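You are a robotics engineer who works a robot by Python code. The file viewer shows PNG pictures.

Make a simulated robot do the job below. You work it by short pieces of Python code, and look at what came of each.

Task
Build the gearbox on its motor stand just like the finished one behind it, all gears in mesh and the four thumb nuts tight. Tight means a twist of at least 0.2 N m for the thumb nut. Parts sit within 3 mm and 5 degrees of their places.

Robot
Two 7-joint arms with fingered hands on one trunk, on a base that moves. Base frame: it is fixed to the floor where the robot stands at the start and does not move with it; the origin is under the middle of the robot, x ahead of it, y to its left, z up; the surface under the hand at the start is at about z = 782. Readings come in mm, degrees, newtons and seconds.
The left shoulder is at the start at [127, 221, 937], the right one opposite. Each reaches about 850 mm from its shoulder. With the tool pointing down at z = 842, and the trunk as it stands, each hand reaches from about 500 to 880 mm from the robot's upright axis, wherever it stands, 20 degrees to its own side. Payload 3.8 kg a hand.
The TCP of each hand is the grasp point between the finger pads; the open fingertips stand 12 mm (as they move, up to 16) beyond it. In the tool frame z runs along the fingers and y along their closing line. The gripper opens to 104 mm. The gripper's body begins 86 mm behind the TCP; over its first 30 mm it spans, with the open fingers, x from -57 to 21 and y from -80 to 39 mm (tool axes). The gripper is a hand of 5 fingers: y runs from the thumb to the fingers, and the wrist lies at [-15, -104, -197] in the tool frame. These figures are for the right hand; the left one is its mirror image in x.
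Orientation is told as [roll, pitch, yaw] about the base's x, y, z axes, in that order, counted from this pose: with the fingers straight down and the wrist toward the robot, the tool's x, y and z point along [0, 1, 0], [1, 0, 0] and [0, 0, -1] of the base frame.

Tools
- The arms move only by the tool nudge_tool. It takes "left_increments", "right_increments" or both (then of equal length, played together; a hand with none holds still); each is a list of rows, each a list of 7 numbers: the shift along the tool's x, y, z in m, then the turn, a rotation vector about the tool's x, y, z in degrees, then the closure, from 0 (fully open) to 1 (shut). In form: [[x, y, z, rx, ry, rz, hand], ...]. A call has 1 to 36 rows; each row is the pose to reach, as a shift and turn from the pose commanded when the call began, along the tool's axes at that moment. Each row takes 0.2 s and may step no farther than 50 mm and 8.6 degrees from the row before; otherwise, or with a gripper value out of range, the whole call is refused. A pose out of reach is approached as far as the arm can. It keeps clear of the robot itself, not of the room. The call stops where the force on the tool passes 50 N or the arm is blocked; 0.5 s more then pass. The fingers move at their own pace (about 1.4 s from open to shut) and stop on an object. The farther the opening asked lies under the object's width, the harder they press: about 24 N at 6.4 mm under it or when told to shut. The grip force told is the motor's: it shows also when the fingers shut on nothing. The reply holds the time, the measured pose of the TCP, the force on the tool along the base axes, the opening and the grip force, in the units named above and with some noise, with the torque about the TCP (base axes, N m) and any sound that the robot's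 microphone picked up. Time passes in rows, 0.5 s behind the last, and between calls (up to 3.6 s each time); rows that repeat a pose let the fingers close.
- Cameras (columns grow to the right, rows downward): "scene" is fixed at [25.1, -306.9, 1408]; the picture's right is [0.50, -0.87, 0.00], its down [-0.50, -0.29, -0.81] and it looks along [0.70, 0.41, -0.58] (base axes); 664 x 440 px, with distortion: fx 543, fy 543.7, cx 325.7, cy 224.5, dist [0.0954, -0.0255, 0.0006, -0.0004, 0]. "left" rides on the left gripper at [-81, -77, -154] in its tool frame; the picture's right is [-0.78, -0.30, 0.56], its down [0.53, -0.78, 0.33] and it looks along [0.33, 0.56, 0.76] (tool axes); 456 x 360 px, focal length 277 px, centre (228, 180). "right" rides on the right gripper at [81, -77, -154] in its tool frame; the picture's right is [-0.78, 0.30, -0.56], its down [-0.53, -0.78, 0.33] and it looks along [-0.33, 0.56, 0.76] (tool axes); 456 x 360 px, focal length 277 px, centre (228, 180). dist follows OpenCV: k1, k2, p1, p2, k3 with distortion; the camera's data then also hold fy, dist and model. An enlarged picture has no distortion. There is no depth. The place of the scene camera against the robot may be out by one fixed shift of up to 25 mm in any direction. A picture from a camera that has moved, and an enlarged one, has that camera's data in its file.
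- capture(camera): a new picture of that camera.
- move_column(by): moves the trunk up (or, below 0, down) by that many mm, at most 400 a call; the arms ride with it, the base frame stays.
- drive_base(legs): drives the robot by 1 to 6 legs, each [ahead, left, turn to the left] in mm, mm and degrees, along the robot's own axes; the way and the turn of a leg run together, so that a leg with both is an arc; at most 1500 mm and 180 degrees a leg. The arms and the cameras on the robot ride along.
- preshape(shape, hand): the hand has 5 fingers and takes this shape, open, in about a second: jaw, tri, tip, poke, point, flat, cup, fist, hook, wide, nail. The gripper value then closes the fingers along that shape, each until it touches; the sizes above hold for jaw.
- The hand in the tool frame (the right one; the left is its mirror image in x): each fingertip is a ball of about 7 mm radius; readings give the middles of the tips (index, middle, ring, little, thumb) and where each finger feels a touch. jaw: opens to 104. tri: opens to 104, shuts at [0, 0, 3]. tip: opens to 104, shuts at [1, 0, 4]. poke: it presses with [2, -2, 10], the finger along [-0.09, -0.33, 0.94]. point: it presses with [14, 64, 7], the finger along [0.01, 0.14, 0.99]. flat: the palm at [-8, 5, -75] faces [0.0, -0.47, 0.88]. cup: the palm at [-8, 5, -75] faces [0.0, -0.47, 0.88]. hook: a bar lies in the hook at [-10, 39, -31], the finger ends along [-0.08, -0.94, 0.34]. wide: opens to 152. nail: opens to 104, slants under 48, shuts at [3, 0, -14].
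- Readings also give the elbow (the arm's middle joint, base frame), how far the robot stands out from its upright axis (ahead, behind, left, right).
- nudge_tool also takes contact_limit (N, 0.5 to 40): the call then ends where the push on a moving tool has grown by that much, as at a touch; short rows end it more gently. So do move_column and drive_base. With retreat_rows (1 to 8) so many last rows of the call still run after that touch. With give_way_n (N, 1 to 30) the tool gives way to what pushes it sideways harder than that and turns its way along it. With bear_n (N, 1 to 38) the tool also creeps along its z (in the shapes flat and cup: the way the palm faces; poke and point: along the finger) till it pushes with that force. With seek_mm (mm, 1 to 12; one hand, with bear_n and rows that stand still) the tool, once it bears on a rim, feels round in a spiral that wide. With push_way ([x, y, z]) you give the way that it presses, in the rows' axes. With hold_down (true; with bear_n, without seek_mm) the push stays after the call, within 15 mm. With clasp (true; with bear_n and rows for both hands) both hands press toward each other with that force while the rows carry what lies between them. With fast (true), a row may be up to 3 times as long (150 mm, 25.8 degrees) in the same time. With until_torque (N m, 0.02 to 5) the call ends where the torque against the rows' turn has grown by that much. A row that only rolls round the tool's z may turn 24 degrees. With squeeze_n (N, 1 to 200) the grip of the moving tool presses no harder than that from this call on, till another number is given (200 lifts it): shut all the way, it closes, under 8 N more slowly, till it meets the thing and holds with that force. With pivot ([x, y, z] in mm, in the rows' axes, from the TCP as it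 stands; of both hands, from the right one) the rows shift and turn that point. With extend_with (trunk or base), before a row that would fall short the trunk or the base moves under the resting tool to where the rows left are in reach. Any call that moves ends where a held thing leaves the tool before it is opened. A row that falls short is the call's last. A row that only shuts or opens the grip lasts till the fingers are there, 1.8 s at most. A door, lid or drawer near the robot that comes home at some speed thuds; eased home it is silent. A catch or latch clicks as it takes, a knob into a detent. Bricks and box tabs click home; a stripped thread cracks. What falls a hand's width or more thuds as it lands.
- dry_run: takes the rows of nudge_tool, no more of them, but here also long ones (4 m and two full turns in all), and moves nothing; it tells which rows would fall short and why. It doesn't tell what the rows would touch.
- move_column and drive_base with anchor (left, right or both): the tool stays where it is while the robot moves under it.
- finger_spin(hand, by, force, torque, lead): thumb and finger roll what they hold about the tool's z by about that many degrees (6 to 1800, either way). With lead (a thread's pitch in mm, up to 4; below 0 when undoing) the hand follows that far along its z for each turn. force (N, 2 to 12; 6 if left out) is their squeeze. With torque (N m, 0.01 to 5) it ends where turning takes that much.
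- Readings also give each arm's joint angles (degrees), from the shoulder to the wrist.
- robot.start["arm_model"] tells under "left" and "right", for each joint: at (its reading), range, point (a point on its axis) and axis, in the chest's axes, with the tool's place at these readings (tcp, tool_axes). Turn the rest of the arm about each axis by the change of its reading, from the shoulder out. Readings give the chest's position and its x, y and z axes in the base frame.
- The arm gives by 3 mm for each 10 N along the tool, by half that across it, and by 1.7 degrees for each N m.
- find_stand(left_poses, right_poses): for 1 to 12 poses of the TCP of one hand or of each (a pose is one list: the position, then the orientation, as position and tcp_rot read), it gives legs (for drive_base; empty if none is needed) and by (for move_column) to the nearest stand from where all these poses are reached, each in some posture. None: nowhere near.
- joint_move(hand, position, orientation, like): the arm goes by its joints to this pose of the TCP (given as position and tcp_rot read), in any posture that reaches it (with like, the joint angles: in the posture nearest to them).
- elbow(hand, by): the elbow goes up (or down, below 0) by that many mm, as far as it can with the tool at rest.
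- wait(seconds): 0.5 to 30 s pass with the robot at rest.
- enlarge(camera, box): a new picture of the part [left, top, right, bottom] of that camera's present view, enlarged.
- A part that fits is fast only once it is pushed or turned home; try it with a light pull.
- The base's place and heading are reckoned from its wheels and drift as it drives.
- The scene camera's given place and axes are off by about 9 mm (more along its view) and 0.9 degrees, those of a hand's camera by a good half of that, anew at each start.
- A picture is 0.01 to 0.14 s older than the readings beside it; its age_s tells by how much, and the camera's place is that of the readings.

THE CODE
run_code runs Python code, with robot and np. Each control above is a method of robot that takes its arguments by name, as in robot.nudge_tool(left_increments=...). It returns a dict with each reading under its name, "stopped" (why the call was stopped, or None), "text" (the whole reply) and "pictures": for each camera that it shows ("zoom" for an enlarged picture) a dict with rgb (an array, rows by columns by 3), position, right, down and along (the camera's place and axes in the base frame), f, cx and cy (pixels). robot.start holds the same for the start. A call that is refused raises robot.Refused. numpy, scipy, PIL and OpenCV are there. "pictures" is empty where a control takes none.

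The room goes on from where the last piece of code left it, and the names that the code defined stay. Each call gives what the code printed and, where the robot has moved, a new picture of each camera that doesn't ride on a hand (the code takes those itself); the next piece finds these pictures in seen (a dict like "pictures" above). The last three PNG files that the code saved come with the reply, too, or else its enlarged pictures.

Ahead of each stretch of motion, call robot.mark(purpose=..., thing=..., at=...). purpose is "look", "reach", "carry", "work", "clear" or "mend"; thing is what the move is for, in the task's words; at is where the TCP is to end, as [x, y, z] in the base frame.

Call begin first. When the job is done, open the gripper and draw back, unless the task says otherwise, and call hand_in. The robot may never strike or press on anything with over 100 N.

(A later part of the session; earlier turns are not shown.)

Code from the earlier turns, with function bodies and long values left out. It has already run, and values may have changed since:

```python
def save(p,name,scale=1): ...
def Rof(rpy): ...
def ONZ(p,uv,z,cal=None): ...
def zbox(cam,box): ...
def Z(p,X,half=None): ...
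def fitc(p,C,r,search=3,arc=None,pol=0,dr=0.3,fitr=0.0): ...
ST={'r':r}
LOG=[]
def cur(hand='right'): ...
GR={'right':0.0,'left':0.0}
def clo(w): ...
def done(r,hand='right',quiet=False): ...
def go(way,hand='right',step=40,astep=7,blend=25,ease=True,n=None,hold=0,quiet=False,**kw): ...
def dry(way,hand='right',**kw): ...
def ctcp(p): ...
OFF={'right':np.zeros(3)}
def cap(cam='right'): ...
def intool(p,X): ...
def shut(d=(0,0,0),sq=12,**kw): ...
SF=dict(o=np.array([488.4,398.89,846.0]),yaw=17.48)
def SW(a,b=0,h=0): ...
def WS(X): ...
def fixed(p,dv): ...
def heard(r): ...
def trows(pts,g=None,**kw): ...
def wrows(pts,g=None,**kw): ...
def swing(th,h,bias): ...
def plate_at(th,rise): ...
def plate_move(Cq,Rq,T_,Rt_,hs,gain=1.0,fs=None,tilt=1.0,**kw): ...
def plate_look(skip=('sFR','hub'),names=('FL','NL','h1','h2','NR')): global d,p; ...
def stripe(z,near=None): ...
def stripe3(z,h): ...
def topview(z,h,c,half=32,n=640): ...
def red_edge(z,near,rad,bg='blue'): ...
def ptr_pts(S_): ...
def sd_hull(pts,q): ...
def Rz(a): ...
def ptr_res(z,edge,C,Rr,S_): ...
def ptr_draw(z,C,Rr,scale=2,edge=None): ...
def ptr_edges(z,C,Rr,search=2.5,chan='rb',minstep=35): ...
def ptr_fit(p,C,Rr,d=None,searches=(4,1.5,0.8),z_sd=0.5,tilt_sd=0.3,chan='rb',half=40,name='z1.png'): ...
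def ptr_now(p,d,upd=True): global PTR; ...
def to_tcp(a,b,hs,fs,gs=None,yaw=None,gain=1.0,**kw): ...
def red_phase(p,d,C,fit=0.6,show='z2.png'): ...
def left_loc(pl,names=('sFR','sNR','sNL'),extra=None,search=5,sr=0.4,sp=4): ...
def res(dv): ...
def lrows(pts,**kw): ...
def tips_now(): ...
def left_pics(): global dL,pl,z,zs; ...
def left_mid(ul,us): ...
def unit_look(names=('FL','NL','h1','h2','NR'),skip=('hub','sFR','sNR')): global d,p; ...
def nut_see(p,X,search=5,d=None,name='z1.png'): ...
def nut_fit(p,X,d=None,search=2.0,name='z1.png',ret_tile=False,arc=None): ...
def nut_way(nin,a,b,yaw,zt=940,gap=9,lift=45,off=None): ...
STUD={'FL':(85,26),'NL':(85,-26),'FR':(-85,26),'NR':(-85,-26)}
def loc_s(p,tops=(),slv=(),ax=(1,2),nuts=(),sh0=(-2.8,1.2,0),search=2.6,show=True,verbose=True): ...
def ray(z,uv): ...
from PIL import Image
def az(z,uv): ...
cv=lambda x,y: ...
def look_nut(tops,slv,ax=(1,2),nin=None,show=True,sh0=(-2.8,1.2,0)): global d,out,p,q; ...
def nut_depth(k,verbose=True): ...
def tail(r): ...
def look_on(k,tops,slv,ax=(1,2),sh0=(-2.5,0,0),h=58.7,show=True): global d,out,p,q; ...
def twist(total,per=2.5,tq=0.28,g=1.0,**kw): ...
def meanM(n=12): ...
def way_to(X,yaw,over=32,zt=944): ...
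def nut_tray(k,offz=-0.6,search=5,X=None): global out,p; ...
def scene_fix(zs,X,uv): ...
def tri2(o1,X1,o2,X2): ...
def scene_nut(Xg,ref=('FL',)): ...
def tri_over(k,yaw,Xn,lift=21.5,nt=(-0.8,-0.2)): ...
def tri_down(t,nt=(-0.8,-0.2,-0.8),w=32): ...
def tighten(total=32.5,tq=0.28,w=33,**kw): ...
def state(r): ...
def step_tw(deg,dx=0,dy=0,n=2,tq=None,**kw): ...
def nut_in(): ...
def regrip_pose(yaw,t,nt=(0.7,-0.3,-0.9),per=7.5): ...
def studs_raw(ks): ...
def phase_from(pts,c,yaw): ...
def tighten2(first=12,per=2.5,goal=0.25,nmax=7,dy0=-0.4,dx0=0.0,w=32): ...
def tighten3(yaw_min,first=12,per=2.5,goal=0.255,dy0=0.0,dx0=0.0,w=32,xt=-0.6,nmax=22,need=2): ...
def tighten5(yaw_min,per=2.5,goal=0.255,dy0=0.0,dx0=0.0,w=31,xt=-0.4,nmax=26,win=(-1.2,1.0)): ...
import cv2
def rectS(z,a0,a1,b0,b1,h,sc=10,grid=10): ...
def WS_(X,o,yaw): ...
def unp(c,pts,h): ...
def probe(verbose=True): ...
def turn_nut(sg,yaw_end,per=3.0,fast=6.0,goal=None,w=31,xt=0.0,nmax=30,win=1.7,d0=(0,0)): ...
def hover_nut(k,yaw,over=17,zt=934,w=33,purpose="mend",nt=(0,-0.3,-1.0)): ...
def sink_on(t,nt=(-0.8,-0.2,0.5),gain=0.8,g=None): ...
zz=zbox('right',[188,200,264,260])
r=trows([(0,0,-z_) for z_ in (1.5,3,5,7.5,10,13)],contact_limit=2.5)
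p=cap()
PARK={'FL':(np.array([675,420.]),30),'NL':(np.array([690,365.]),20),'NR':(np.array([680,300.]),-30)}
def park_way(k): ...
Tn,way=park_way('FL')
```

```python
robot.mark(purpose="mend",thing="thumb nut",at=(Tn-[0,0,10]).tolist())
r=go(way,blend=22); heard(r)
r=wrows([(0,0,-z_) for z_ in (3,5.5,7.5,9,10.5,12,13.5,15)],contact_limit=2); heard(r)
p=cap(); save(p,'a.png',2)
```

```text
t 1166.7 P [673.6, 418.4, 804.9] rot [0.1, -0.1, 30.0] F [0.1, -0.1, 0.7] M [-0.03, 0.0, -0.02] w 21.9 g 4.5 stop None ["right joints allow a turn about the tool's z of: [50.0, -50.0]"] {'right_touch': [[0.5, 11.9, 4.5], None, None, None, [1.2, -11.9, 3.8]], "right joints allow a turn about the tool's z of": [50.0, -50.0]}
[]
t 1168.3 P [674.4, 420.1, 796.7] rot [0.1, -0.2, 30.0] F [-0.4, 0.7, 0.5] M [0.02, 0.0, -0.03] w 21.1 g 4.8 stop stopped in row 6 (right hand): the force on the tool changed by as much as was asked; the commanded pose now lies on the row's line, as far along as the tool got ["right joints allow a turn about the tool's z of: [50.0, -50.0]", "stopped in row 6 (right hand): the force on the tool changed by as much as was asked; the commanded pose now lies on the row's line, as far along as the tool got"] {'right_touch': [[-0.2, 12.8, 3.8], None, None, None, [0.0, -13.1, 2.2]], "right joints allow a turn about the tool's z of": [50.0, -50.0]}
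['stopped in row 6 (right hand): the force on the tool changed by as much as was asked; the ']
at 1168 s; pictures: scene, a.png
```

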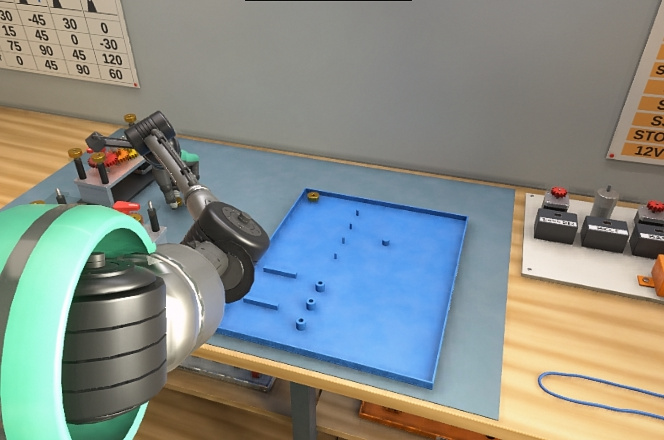

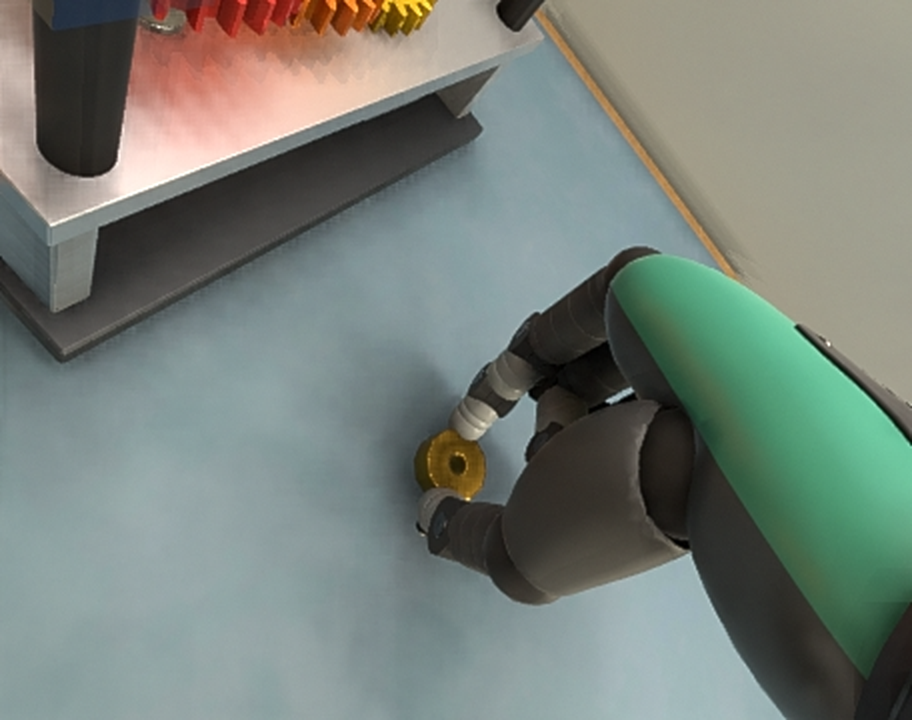

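```python
mid_=SW(85+0.9,2.0,0); SF['yaw']=16.2; SF['o']=SF['o']+(mid_-SW(85,0,0)); print(SF)
PARKED={}
def leave(k):
    T,Rt=ctcp(p); o_=nut_fit(p,T+Rt@np.array([0.3,0,-0.8])); PARKED[k]=(cur()[0].copy(),ST['r']['right_tcp_rot'][2],intool(p,o_[0]),o_[1]); print(PARKED[k])
    robot.mark(purpose="clear",thing="thumb nut",at=(cur()[0]+[0,0,60]).tolist())
    return trows([(0,0,0,clo(32))])
r=leave('FL')
OFFN=np.array([-1.2,-2.3,-0.7])
def from_mat_to(k,yaw,over=17,w=32,purpose="mend"):
    Tn=SW(*STUD[k],58.7)-Rof([0,0,yaw])@np.array([0.3,-0.2,-1.0])+OFFN; P0=cur()[0]
    robot.mark(purpose=purpose,thing="thumb nut",at=Tn.tolist())
    mid=P0+(Tn-P0)*0.2; mid[2]=934
    r=go([(P0+[0,0,50],None,clo(w)),(mid,None,clo(w)),([Tn[0],Tn[1],938],yaw,clo(w)),(Tn+[0,0,over],yaw,clo(w))],blend=20); heard(r); print('off aim',cur()[0]-Tn-[0,0,over]); return r
r=from_mat_to('NL',20)
CUR={'k':'NL','tops':('FL','NL','NR'),'ax':()}; t,ph=probe()
if np.linalg.norm(t[:2])<6:
    r=sink_on(t,nt=(0.3,-0.2,-0.2)); t,ph=probe()
p=cap(); save(p,'a.png',2)
```

```text
{'o': array([488.4 , 403.16, 845.64]), 'yaw': 16.2}
(array([674.4, 420.1, 796.7]), 30.0, array([-0.19, -0.73, -0.8 ]), np.float64(1.5))
t 1169.8 P [674.6, 419.4, 798.1] rot [0.1, -0.2, 30.0] F [0.8, 0.2, 0.1] M [-0.01, -0.01, -0.03] w 32.6 g 0.0 stop None ["right joints allow a turn about the tool's z of: [50.0, -50.0]"] {'right_mean force': [0.09, 0.24, 0.29], "right joints allow a turn about the tool's z of": [50.0, -50.0]}
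t 1172.5 P [438.9, 475.8, 919.4] rot [0.0, 0.2, 20.0] F [-0.2, 0.3, -1.6] M [0.03, 0.03, 0.0] w 33.0 g 0.1 stop None ["right joints allow a turn about the tool's z of: [70.0, -150.0]"] {"right joints allow a turn about the tool's z of": [70.0, -150.0]}
[]
off aim [ 0.09  0.78 -0.24]
   stud in tool [-0.95 -0.84 16.63] s 16 ph 26.5 (7.2) OFF [-1.35 -2.94 -0.22]
t 1173.8 P [438.9, 474.0, 901.6] rot [0.0, 0.3, 20.0] F [-0.2, 0.5, 0.5] M [-0.03, -0.02, 0.01] w 32.8 g 0.1 stop None ["right joints allow a turn about the tool's z of: [70.0, -150.0]"] {"right joints allow a turn about the tool's z of": [70.0, -150.0]}
   stud in tool [0.09 0.26 0.02] s 11 ph 26.5 (7.2) OFF [-0.62 -3.34 -1.41]
at 1174 s; pictures: scene, z1.png, a.png
```

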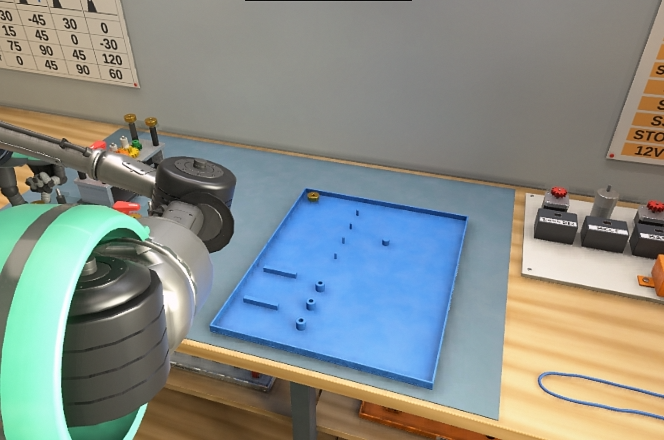

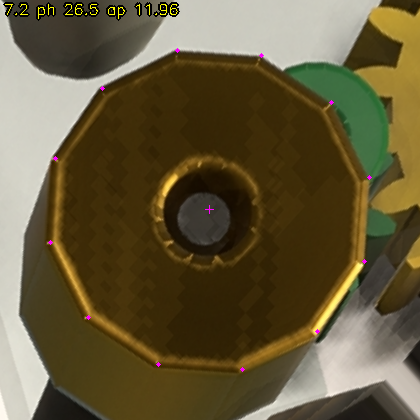

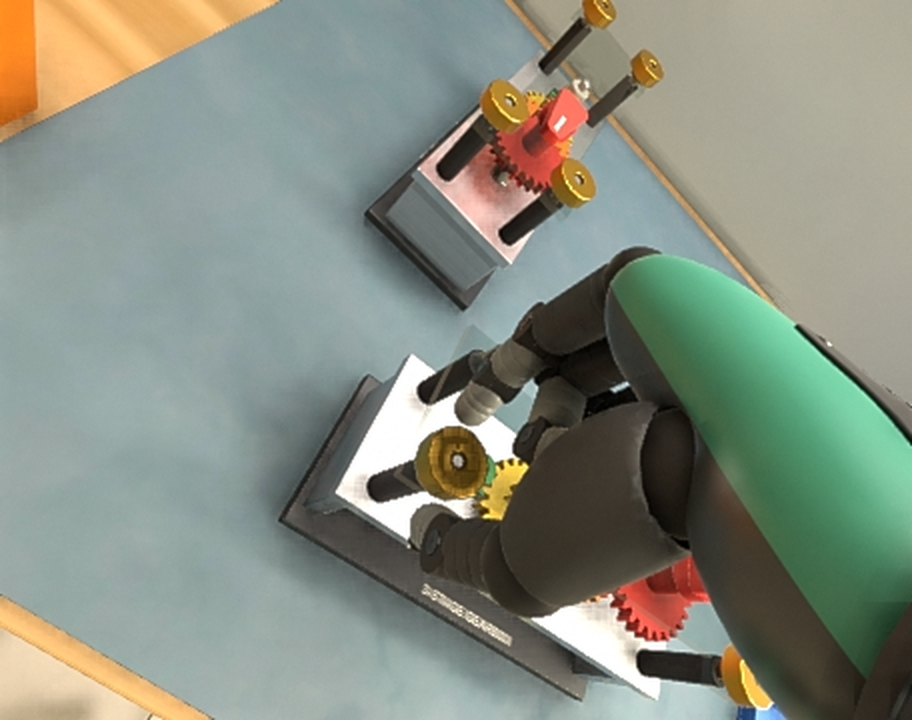

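```python
def spin_off(total=1480,f0=8):
    got=0; i=0
    while got<total-20 and i<6:
        r=robot.finger_spin(hand='right',by=-min(600,total-got+15),force=f0 if i==0 else 5); done(r); tail(r); GR['right']=clo(r['right_gripper_width'])
        n_=-r['fingers rolled'] if 'fingers rolled' in r else -float([l for l in r['text'].split('\n') if l.startswith('fingers rolled')][0].split(':')[1]); got+=n_; i+=1
        if r['stopped'] or n_<100 and got<total-100: print('halt'); break
        if got<total-20: r=trows([(0,0,-n_/360*1.15)])
    print('rolled',got); return got
got=spin_off()
zz=zbox('right',[188,200,264,260]); save(zz,'b.png',2)
```

```text
t 1200.6 P [438.4, 471.7, 901.9] rot [0.0, 0.3, 20.0] F [-0.4, -0.6, 0.4] M [0.01, -0.03, 0.02] w 21.9 g 0.0 stop None ['fingers rolled: -426.0', 'strokes: 12'] {'right_mean force': [0.2, -0.24, 0.2], 'right_touch': [None, None, None, None, [-5.1, -10.6, 3.1]]}
['fingers rolled: -426.0', 'strokes: 12']
t 1201.2 P [438.3, 472.8, 902.9] rot [0.0, 0.2, 20.0] F [-0.6, -0.3, -0.7] M [-0.02, -0.01, -0.02] w 21.9 g 0.1 stop None ["right joints allow a turn about the tool's z of: [70.0, -150.0]"] {'right_touch': [None, None, None, None, [0.7, -11.1, 3.7]], "right joints allow a turn about the tool's z of": [70.0, -150.0]}
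t 1227.6 P [438.3, 473.2, 902.5] rot [0.0, 0.3, 20.0] F [0.9, 0.2, -0.4] M [-0.01, -0.05, 0.0] w 25.1 g 0.1 stop None ['fingers rolled: -471.0', 'strokes: 12'] {'right_mean force': [0.18, -0.24, 0.16]}
['fingers rolled: -471.0', 'strokes: 12']
t 1228.2 P [438.9, 473.4, 905.0] rot [0.0, 0.2, 20.0] F [-0.2, -0.1, -0.7] M [-0.03, -0.02, 0.02] w 25.4 g 0.1 stop None ["right joints allow a turn about the tool's z of: [70.0, -150.0]"] {"right joints allow a turn about the tool's z of": [70.0, -150.0]}
t 1254.6 P [438.9, 473.5, 904.6] rot [0.0, 0.3, 20.0] F [-0.3, -0.2, -0.5] M [0.0, -0.03, 0.02] w 24.7 g 0.0 stop None ['fingers rolled: -493.0', 'strokes: 12'] {'right_mean force': [-0.41, -0.81, 0.07]}
['fingers rolled: -493.0', 'strokes: 12']
t 1255.2 P [438.3, 474.8, 905.8] rot [0.0, 0.2, 20.0] F [-0.7, 0.2, 0.1] M [0.02, 0.01, 0.03] w 25.7 g 0.0 stop None ["right joints allow a turn about the tool's z of: [70.0, -150.0]"] {"right joints allow a turn about the tool's z of": [70.0, -150.0]}
t 1266.0 P [438.4, 474.4, 905.8] rot [0.0, 0.3, 20.0] F [-0.5, 0.0, -1.0] M [0.01, 0.04, -0.02] w 28.5 g 0.0 stop None ['fingers rolled: -105.0', 'strokes: 4'] {'right_mean force': [0.02, -0.07, 0.27]}
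['fingers rolled: -105.0', 'strokes: 4']
rolled 1495.0
at 1266 s; pictures: scene, b.png
```

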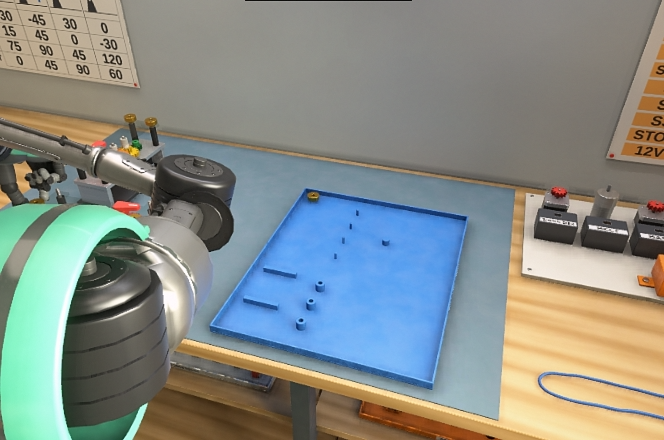

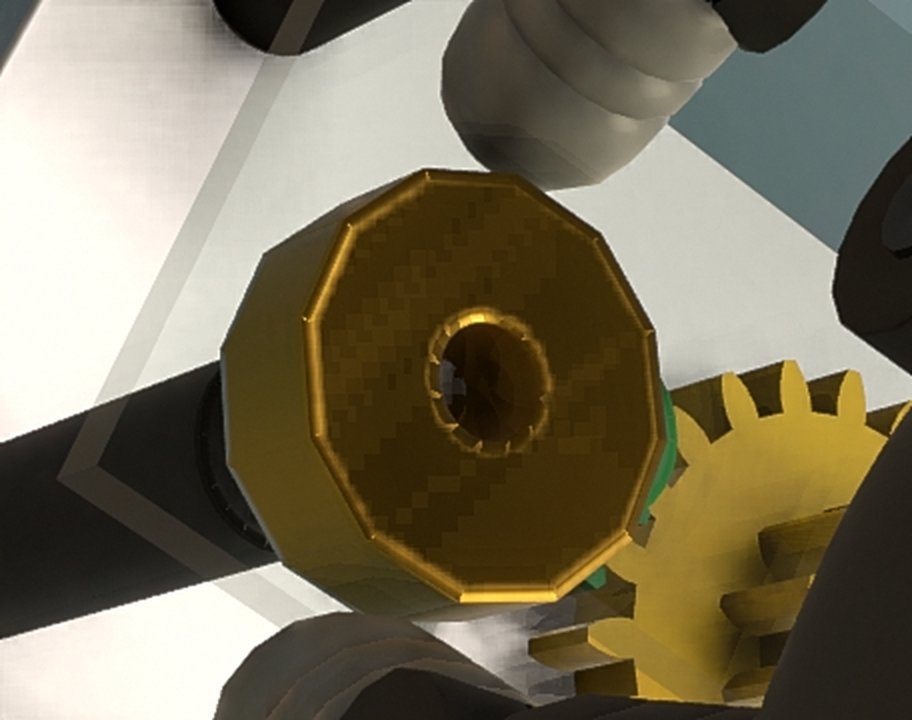

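```python
def take_off(k):
    global p,r
    r=shut((0,0,0),sq=5); print(r['right_fingertips'])
    r=trows([(0,0,-z_) for z_ in (1.5,3,5,7.5,10,13)],contact_limit=2.5); heard(r)
    if r['stopped']: return False
    Tn,way=park_way(k); robot.mark(purpose="mend",thing="thumb nut",at=(Tn-[0,0,10]).tolist())
    r=go(way,blend=22); heard(r)
    if r['stopped']: return False
    r=wrows([(0,0,-z_) for z_ in (3,5.5,7.5,9,10.5,12,13.5,15)],contact_limit=2); heard(r)
    p=cap(); return True
ok=take_off('NL'); p=cap(); save(p,'a.png',2); print(ok)
```

```text
t 1267.1 P [438.3, 474.5, 905.8] rot [0.0, 0.2, 20.0] F [0.0, 0.3, -0.3] M [0.01, 0.0, -0.01] w 19.6 g 5.2 stop None ["right joints allow a turn about the tool's z of: [70.0, -150.0]"] {'right_mean force': [-0.08, -0.04, 0.02], 'right_touch': [[-0.5, 10.6, 4.1], None, None, None, [1.4, -12.7, 2.8]], "right joints allow a turn about the tool's z of": [70.0, -150.0]}
[[-0.2, 15.4, 4.3], [-8.3, -4.2, -51.2], [-25.2, -7.7, -58.9], [-36.1, -7.5, -65.7], [-0.7, -18.8, 2.8]]
t 1268.7 P [438.3, 474.9, 920.0] rot [0.0, 0.3, 20.0] F [-0.4, -0.4, -0.4] M [0.0, -0.01, 0.01] w 19.5 g 5.3 stop None ["right joints allow a turn about the tool's z of: [70.0, -150.0]"] {'right_touch': [[-1.4, 12.5, 3.5], None, None, None, [1.8, -12.7, 3.0]], "right joints allow a turn about the tool's z of": [70.0, -150.0]}
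[]
t 1271.5 P [691.3, 363.3, 805.8] rot [-0.1, -0.3, 20.1] F [-0.5, 0.8, 0.1] M [0.0, 0.03, 0.0] w 19.5 g 5.2 stop None ["right joints allow a turn about the tool's z of: [50.0, -70.0]"] {'right_touch': [[-0.6, 11.9, 4.0], None, None, None, [1.3, -13.0, 2.2]], "right joints allow a turn about the tool's z of": [50.0, -70.0]}
[]
t 1273.5 P [691.0, 363.8, 794.4] rot [-0.1, -0.3, 20.1] F [-1.4, -0.3, 1.2] M [0.0, 0.04, 0.0] w 19.6 g 5.0 stop stopped in row 8 (right hand): the force on the tool changed by as much as was asked; the commanded pose now lies on the row's line, as far along as the tool got ["right joints allow a turn about the tool's z of: [50.0, -70.0]", "stopped in row 8 (right hand): the force on the tool changed by as much as was asked; the commanded pose now lies on the row's line, as far along as the tool got"] {'right_touch': [[-1.4, 11.4, 4.0], None, None, None, [1.6, -13.5, 2.3]], "right joints allow a turn about the tool's z of": [50.0, -70.0]}
['stopped in row 8 (right hand): the force on the tool changed by as much as was asked; the ']
True
at 1274 s; pictures: scene, a.png
```

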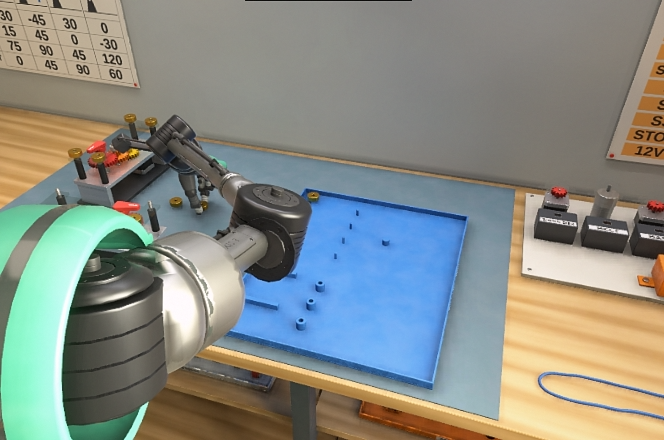

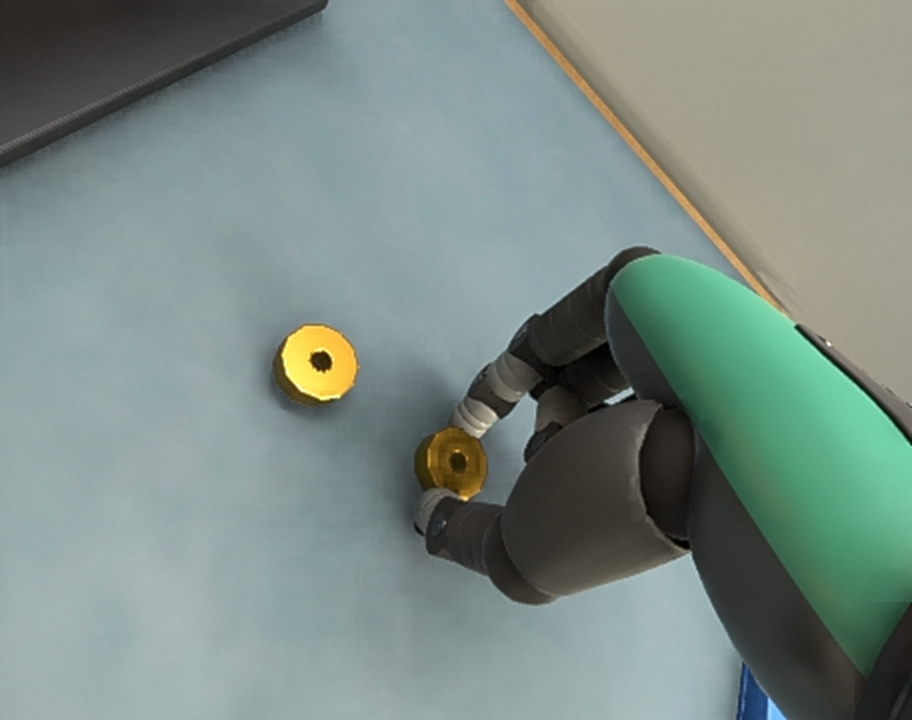

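```python
r=leave('NL')
r=from_mat_to('NR',-45,over=19)
CUR={'k':'NR','tops':('FR','NR'),'ax':(1,2)}; t,ph=probe()
A=studs_raw(('FR','NR')) if False else None
if np.linalg.norm(t[:2])<6:
    r=sink_on(t,nt=(0.3,-0.2,-0.2)); t,ph=probe()
p=cap(); save(p,'a.png',2)
```

```text
(array([691. , 363.8, 794.4]), 20.1, array([-0.23,  0.11, -0.8 ]), np.float64(11.0))
t 1275.0 P [691.1, 363.9, 794.0] rot [-0.1, -0.2, 20.0] F [-0.7, 0.1, -0.1] M [0.03, 0.01, 0.01] w 30.9 g 0.0 stop None ["right joints allow a turn about the tool's z of: [50.0, -70.0]"] {'right_mean force': [0.23, 0.08, 0.41], "right joints allow a turn about the tool's z of": [50.0, -70.0]}
t 1278.8 P [484.4, 309.8, 922.2] rot [0.2, 0.1, -45.2] F [0.3, 0.4, 0.1] M [-0.02, 0.01, 0.0] w 31.0 g 0.1 stop None ["right joints allow a turn about the tool's z of: [60.0, -300.0]"] {"right joints allow a turn about the tool's z of": [60.0, -300.0]}
[]
off aim [-1.48 -1.83  0.56]
   stud in tool [ 1.29 -0.17 18.51] s 25 ph 4.0 (8.5) OFF [-2.05 -3.28  0.71]
t 1280.3 P [485.8, 311.1, 902.6] rot [0.1, 0.1, -45.2] F [0.2, 0.4, 1.0] M [0.04, -0.01, -0.01] w 31.0 g 0.0 stop None ["right joints allow a turn about the tool's z of: [50.0, -300.0]"] {"right joints allow a turn about the tool's z of": [50.0, -300.0]}
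   stud in tool [-0.35  1.05  1.42] s 25 ph 4.0 (8.2) OFF [-0.87 -4.1  -1.81]
at 1280 s; pictures: scene, z1.png, a.png
```

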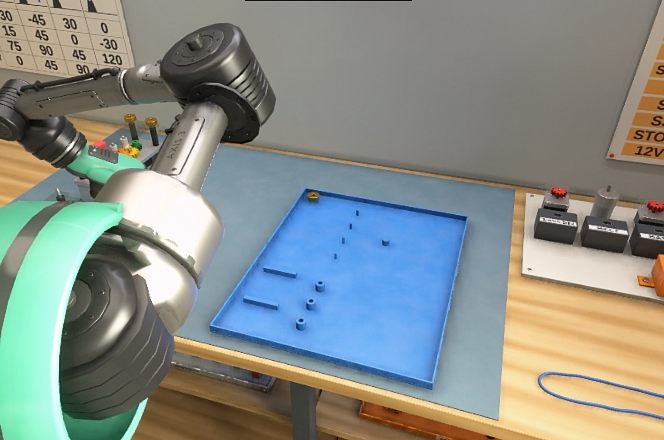

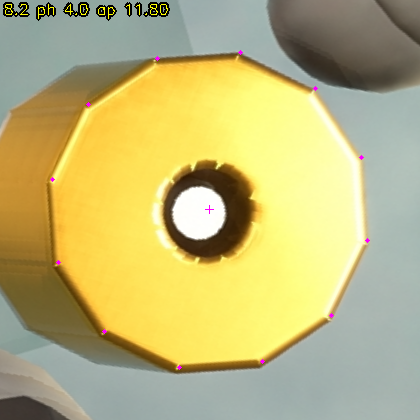

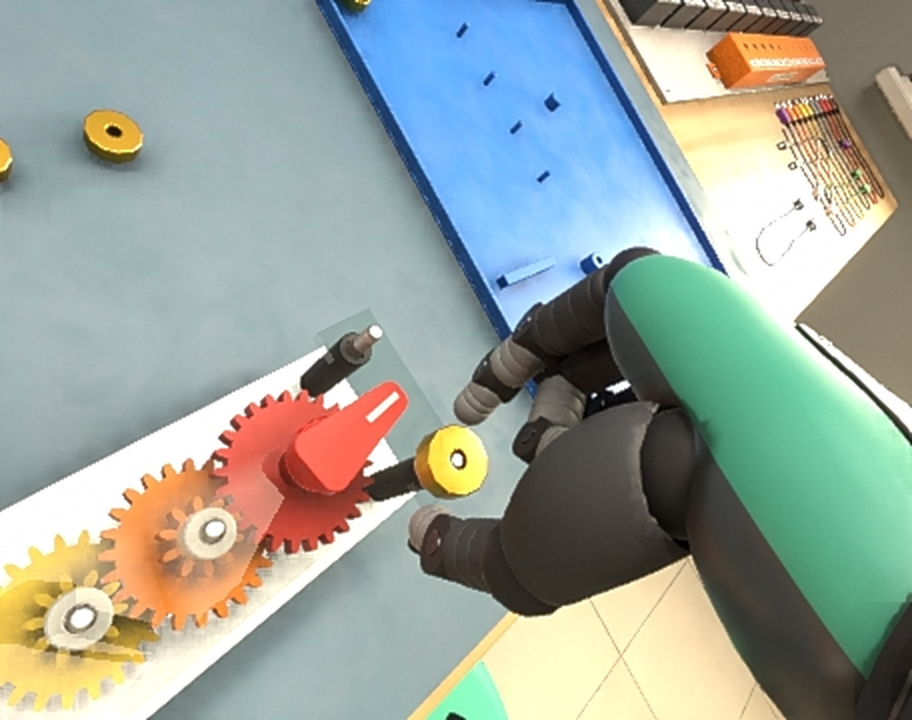

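```python
print(set(l for L in LOG for l in L['text'].split('\n') if 'heard' in l))
A=studs_raw(('FR','NR'))
for i,a_ in ((1,20.88),(2,-13.12)):
    X=SW(a_,0,45.4); z=Z(p,X); C,rr,s_=fitc(z,X,1.85,search=4,pol=-1); print('ax',i,WS(C)-[a_,0,45.4],s_); A[i]=C
def frame_(A):
    m=(A['FR']+A['NR'])/2; w=(A['FR']-A['NR']); sc=np.linalg.norm(w)/52; eb=w/np.linalg.norm(w); ea=np.array([-eb[1],eb[0],0])
    for i in (1,2): v=A[i]-m; print(i,round(v@ea-85,2),round(v@eb,2))
    print('scale',sc,'yaw',np.degrees(np.arctan2(eb[1],eb[0])))
frame_(A)
old={'FR':np.array([-85-1.62,26-0.6,0]),'NR':np.array([-85-0.76,-26-0.55,0]),1:np.array([20.88-1.01,1.17,0]),2:np.array([-13.12-0.92,0.76,0])}
frame_({k:np.array([v[1],v[0],0]) for k,v in old.items()})
```

```text
{'heard: snap', 'heard: pop'}
FR [-0.25  1.39  0.  ] 18.489557
NR [-0.3   1.71  0.  ] 24.91355
ax 1 [-0.7   1.86 -0.  ] 17.53566
ax 2 [-0.4  1.9 -0. ] 15.595801
1 20.46 0.42
2 -13.24 0.43
scale 0.993691755709388 yaw 16.25949499738943
1 21.07 -0.01
2 -12.84 0.14
scale 0.9991753441429564 yaw -0.9484094311651569
at 1280 s; pictures: 3930_zoom.png, 3931_zoom.png, 3932_zoom.png
```

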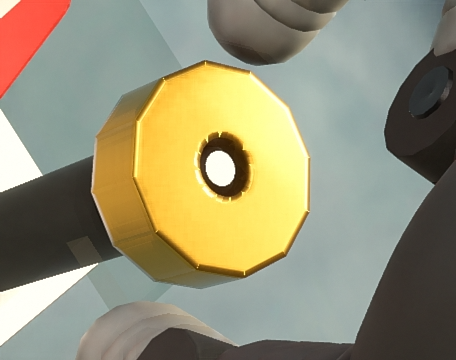

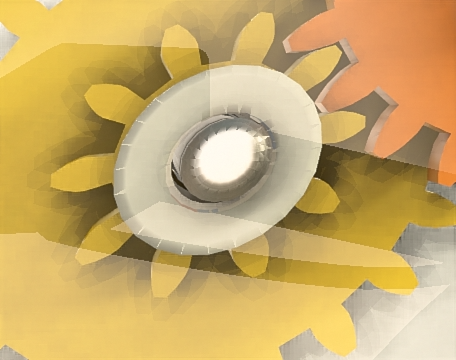

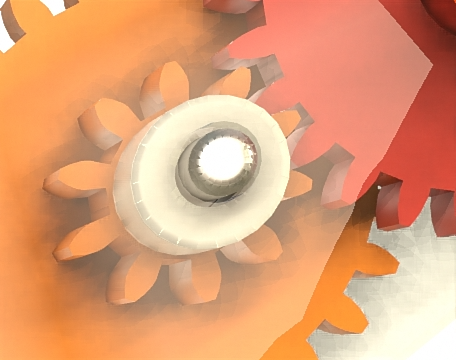

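```python
def spin_off(total=1480,f0=8,rise=1.15):
    got=0; i=0
    while got<total-20 and i<6:
        r=robot.finger_spin(hand='right',by=-min(600,total-got+15),force=f0 if i==0 else 5); done(r,quiet=True); tail(r); GR['right']=clo(r['right_gripper_width'])
        n_=-float([l for l in r['text'].split('\n') if l.startswith('fingers rolled')][0].split(':')[1]); got+=n_; i+=1
        if r['stopped'] or n_<100 and got<total-100: print('halt'); break
        if got<total-20: r=trows([(0,0,-n_/360*rise)])
    print('rolled',got); return got
got=spin_off(1490,rise=0.85)
zz=zbox('right',[188,200,264,260]); save(zz,'b.png',2)
```

```text
['fingers rolled: -471.0', 'strokes: 12']
t 1308.2 P [485.6, 311.9, 901.9] rot [0.2, 0.1, -45.2] F [-0.1, -0.8, -0.5] M [0.04, 0.01, -0.01] w 25.4 g 0.0 stop None ["right joints allow a turn about the tool's z of: [50.0, -300.0]"] {"right joints allow a turn about the tool's z of": [50.0, -300.0]}
['fingers rolled: -466.0', 'strokes: 12']
t 1336.1 P [485.9, 311.8, 903.9] rot [0.2, 0.2, -45.2] F [-0.5, 0.0, -0.6] M [0.0, 0.01, 0.02] w 20.1 g 0.4 stop None ["right joints allow a turn about the tool's z of: [50.0, -300.0]"] {'right_touch': [[0.8, 12.2, 3.8], None, None, None, [-1.7, -11.3, 2.4]], "right joints allow a turn about the tool's z of": [50.0, -300.0]}
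['fingers rolled: -519.0', 'strokes: 12']
t 1361.2 P [485.9, 312.7, 905.8] rot [0.2, 0.1, -45.2] F [-0.5, 0.0, 0.2] M [0.0, -0.06, -0.01] w 24.0 g 0.0 stop None ["right joints allow a turn about the tool's z of: [50.0, -300.0]"] {"right joints allow a turn about the tool's z of": [50.0, -300.0]}
['fingers rolled: -49.0', 'strokes: 3']
rolled 1505.0
at 1370 s; pictures: scene, b.png
```

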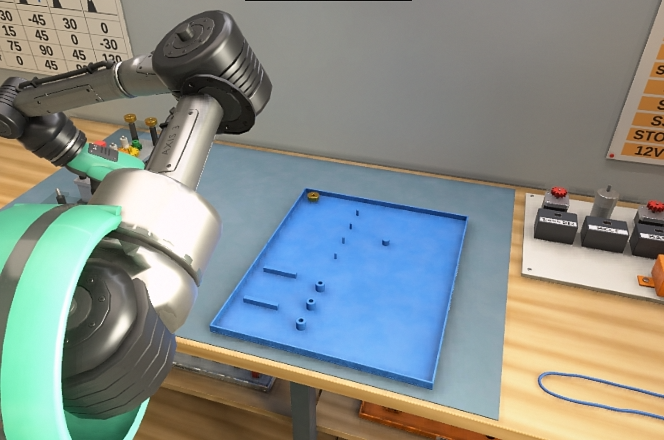

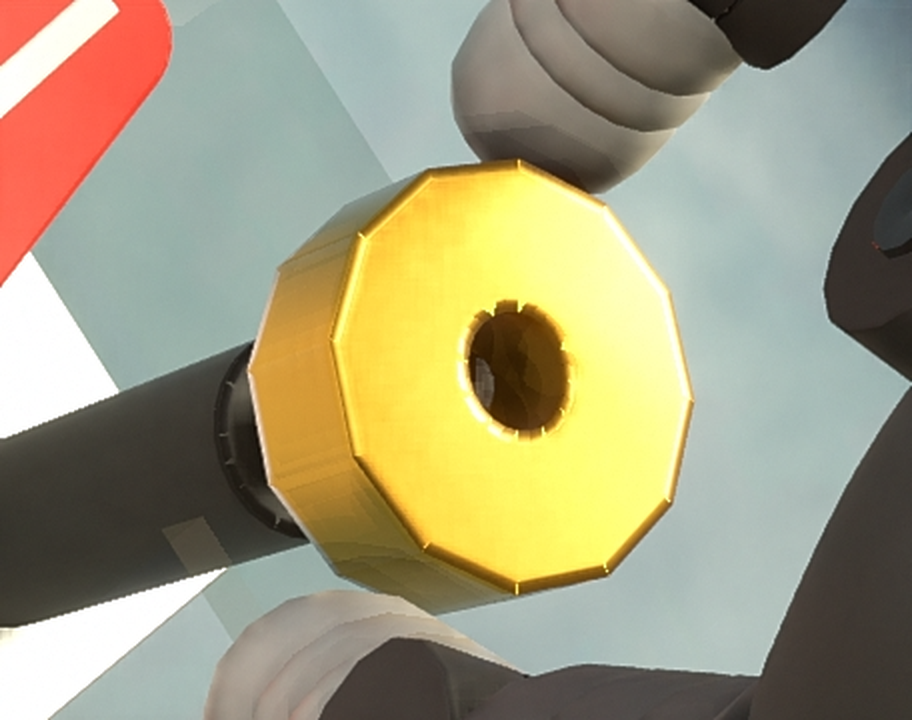

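```python
PARK['NR']=(np.array([665,295.]),-35)
r=trows([(-0.7,0.3,0,GR['right'])])
ok=take_off('NR'); p=cap(); save(p,'a.png',2); print(ok)
```

```text
t 1371.2 P [487.3, 313.1, 906.3] rot [0.2, 0.1, -45.2] F [0.1, -0.9, 0.1] M [-0.04, 0.06, 0.04] w 21.4 g 3.6 stop None ["right joints allow a turn about the tool's z of: [50.0, -300.0]"] {'right_touch': [[-1.2, 11.7, 3.7], None, None, None, [1.9, -13.2, 2.6]], "right joints allow a turn about the tool's z of": [50.0, -300.0]}
t 1371.9 P [486.9, 312.7, 906.1] rot [0.2, 0.1, -45.2] F [1.2, 0.3, 1.7] M [0.0, 0.02, 0.01] w 21.0 g 5.1 stop None ["right joints allow a turn about the tool's z of: [50.0, -300.0]"] {'right_mean force': [0.51, 0.12, 0.57], 'right_touch': [[-0.6, 12.3, 4.1], None, None, None, [1.1, -12.8, 2.6]], "right joints allow a turn about the tool's z of": [50.0, -300.0]}
[[1.3, 15.9, 4.5], [-8.4, -3.2, -56.2], [-25.0, -6.0, -63.0], [-35.7, -6.0, -69.7], [-0.4, -17.8, 3.7]]
t 1373.6 P [486.0, 312.1, 919.0] rot [0.1, 0.2, -45.2] F [-0.3, 0.3, -1.7] M [0.04, -0.04, -0.01] w 20.3 g 4.6 stop None ["right joints allow a turn about the tool's z of: [40.0, -300.0]"] {'right_touch': [[-0.7, 11.8, 3.7], None, None, None, [0.3, -12.0, 3.2]], "right joints allow a turn about the tool's z of": [40.0, -300.0]}
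[]
t 1376.1 P [664.9, 296.5, 804.3] rot [-0.2, -0.2, -34.9] F [0.2, -0.4, -1.2] M [0.04, 0.03, -0.02] w 20.3 g 4.7 stop None ["right joints allow a turn about the tool's z of: [40.0, -80.0]"] {'right_touch': [[0.4, 12.1, 4.0], None, None, None, [1.0, -11.8, 3.8]], "right joints allow a turn about the tool's z of": [40.0, -80.0]}
[]
t 1378.0 P [665.2, 295.8, 795.4] rot [-0.2, -0.1, -34.9] F [0.0, 0.2, 1.5] M [0.04, 0.03, -0.01] w 20.5 g 4.7 stop stopped in row 7 (right hand): the force on the tool changed by as much as was asked; the commanded pose now lies on the row's line, as far along as the tool got ["right joints allow a turn about the tool's z of: [30.0, -80.0]", "stopped in row 7 (right hand): the force on the tool changed by as much as was asked; the commanded pose now lies on the row's line, as far along as the tool got"] {'right_touch': [[0.3, 11.4, 4.4], None, None, None, [0.9, -11.9, 2.9]], "right joints allow a turn about the tool's z of": [30.0, -80.0]}
['stopped in row 7 (right hand): the force on the tool changed by as much as was asked; the ']
True
at 1378 s; pictures: scene, a.png
```

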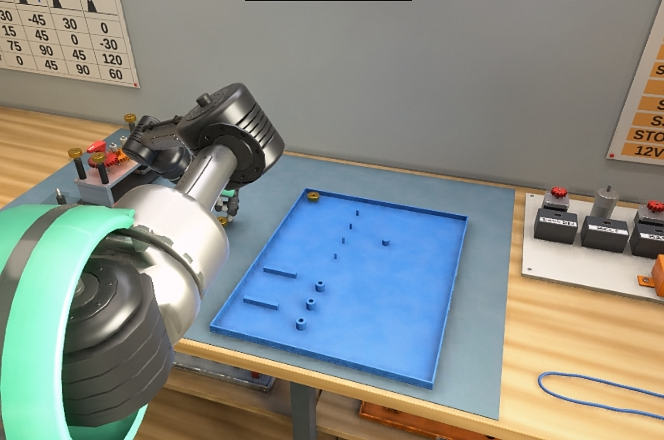

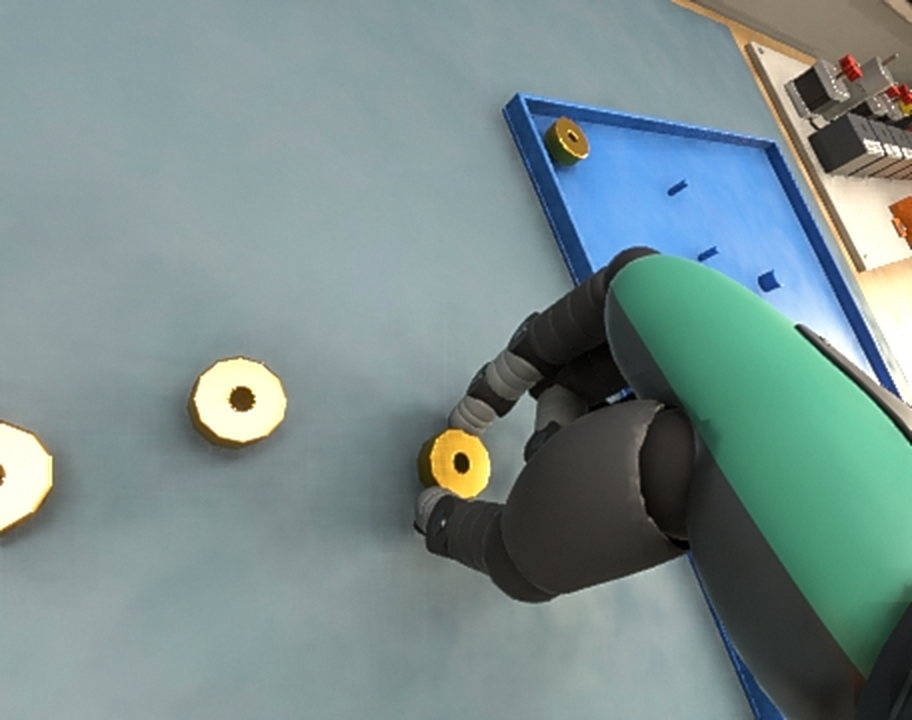

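```python
r=leave('NR')
Tn=SW(-69,3.0,61.5)+OFFN; P0=cur()[0]; w=25
robot.mark(purpose="mend",thing="pointer",at=Tn.tolist())
mid=P0+(Tn-P0)*0.2; mid[2]=936
r=go([(P0+[0,0,50],None,clo(32)),(mid,None,clo(w)),([Tn[0],Tn[1],942],16.2,clo(w)),(Tn+[0,0,19],16.2,clo(w))],blend=20); heard(r)
p=cap(); save(p,'a.png',2)
d=loc_s(p,tops=('FL','NL','FR','NR'),ax=(1,2),sh0=(0,0,0),search=4); q=fixed(p,d); print(OFF,WS(ctcp(q)[0]))
z=fixed(Z(p,SW(-62,0,58),half=60),d); Image.fromarray(rectS(z,-100,-30,-35,35,61.4)).save('b.png')
```

```text
(array([665.2, 295.8, 795.4]), -34.9, array([-1.4 ,  0.26, -0.79]), np.float64(25.5))
t 1379.5 P [665.2, 295.9, 794.9] rot [-0.2, -0.1, -34.9] F [-0.8, 0.3, 0.5] M [0.0, -0.02, 0.04] w 32.2 g 0.1 stop None ["right joints allow a turn about the tool's z of: [30.0, -80.0]"] {'right_mean force': [0.15, -0.15, 0.47], "right joints allow a turn about the tool's z of": [30.0, -80.0]}
t 1382.8 P [509.1, 334.2, 925.5] rot [-0.1, 0.1, 16.3] F [-0.2, -0.7, 0.3] M [0.03, 0.01, 0.0] w 22.6 g 0.0 stop None ["right joints allow a turn about the tool's z of: [110.0, -220.0]"] {"right joints allow a turn about the tool's z of": [110.0, -220.0]}
[]
locate [ 0.06  0.01  0.03  0.6  -0.77  1.38] {'topFL': 0.02, 'topFR': 0.1, 'topNR': 0.1, 'ax1': 0.05, 'ax2': 0.25}
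{'right': array([-1.19, -2.71, -0.57])} [-69.73   2.53  80.43]
at 1383 s; pictures: scene, a.png, loc.png, b.png
```

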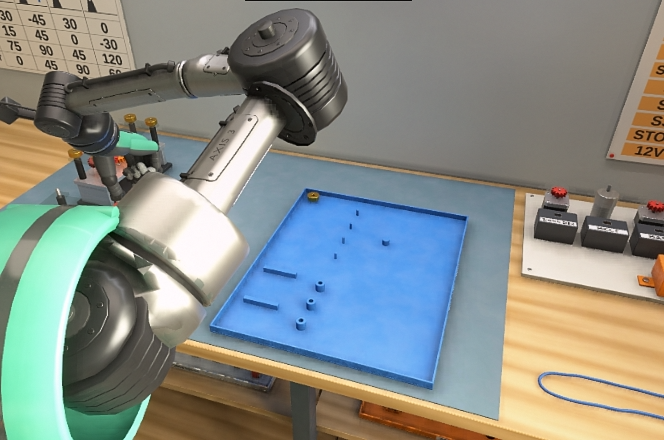

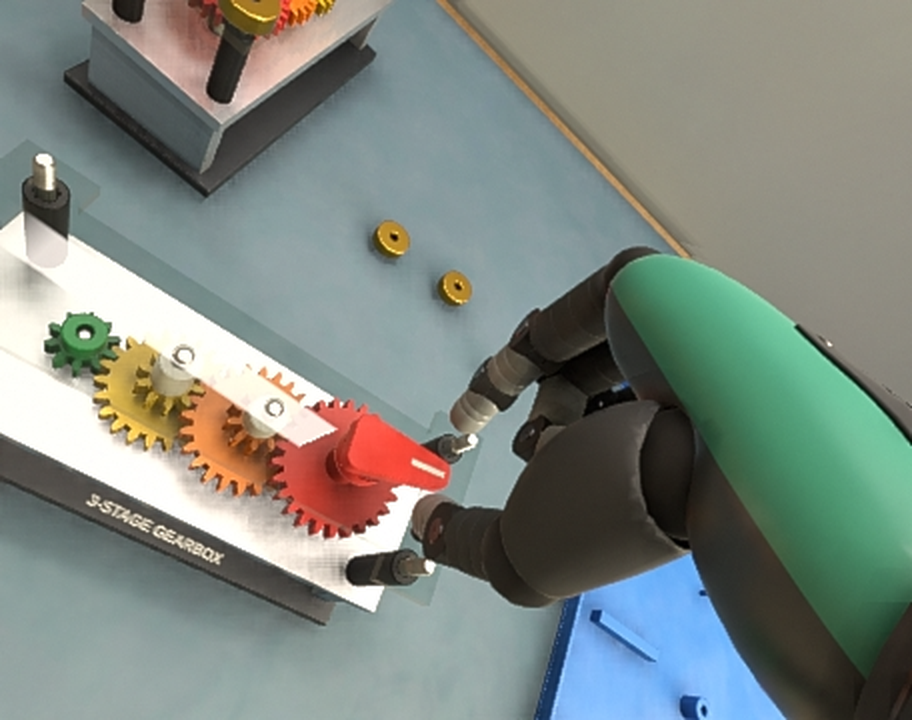

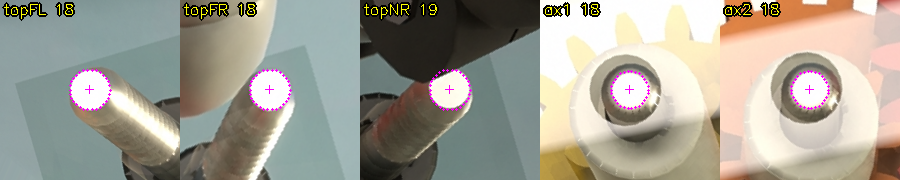

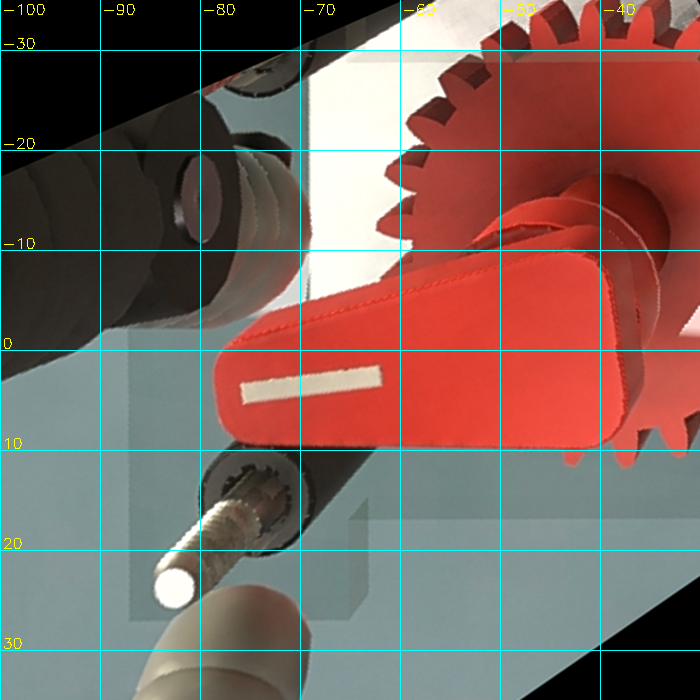

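```python
p=cap()
Image.fromarray(cv2.resize(p['rgb'],None,fx=2,fy=2,interpolation=cv2.INTER_CUBIC)).save('a.png')
zs=zbox('scene',[60,130,260,280]); Image.fromarray(cv2.resize(zs['rgb'],None,fx=1.5,fy=1.5,interpolation=cv2.INTER_CUBIC)).save('b.png')
ps=cap('scene'); Image.fromarray(cv2.resize(ps['rgb'],None,fx=1.5,fy=1.5,interpolation=cv2.INTER_CUBIC)).save('c.png')
print(ST['r']['text'])
```

```text
clock: 1382.8
left_position: [224.5, 654.6, 1041.8]
left_tcp_rot: [-0.4, 0.2, 26.5]
left_force: [-0.2, 0.0, 0.6]
left_moment: [0.01, 0.0, 0.0]
left_gripper_width: 99.6
left_gripper_force: 0.1
left_shape: tip
left_fingertips: [[-0.5, 55.1, 3.6], [9.0, -4.0, -47.2], [24.4, -7.0, -55.6], [37.0, -8.8, -61.1], [-0.1, -60.3, 2.4]]
left_joint angles: [91.7, 99.1, -53.8, 126.9, 90.3, -77.7, 29.2]
left_elbow: [-181.6, 614.0, 1119.7]
right_position: [509.1, 334.2, 925.5]
right_tcp_rot: [-0.1, 0.1, 16.3]
right_force: [-0.2, -0.7, 0.3]
right_moment: [0.03, 0.01, 0.0]
right_gripper_width: 22.6
right_gripper_force: 0.0
right_shape: tip
right_fingertips: [[0.4, 19.7, 5.8], [-8.0, -3.5, -47.1], [-24.6, -7.6, -55.2], [-35.9, -8.9, -62.0], [0.2, -20.3, 2.6]]
right_joint angles: [128.6, 30.5, -114.3, 112.1, 70.2, -73.8, 96.5]
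right_elbow: [446.4, -26.0, 1209.7]
right joints allow a turn about the tool's z of: [110.0, -220.0]
trunk travel left (down, up): [-182.0, 275.0]
robot x, y, heading: [17.0, 137.7, 27.9]
stands out: [574.0, 385.0, 582.0, 413.0]
chest position: [40.0, 150.4, 1106.3]
chest axes: [[0.868, 0.4557, -0.1973], [-0.4648, 0.8854, -0.0002], [0.1746, 0.0919, 0.9803]]
at 1383 s; pictures: a.png, b.png, c.png
```

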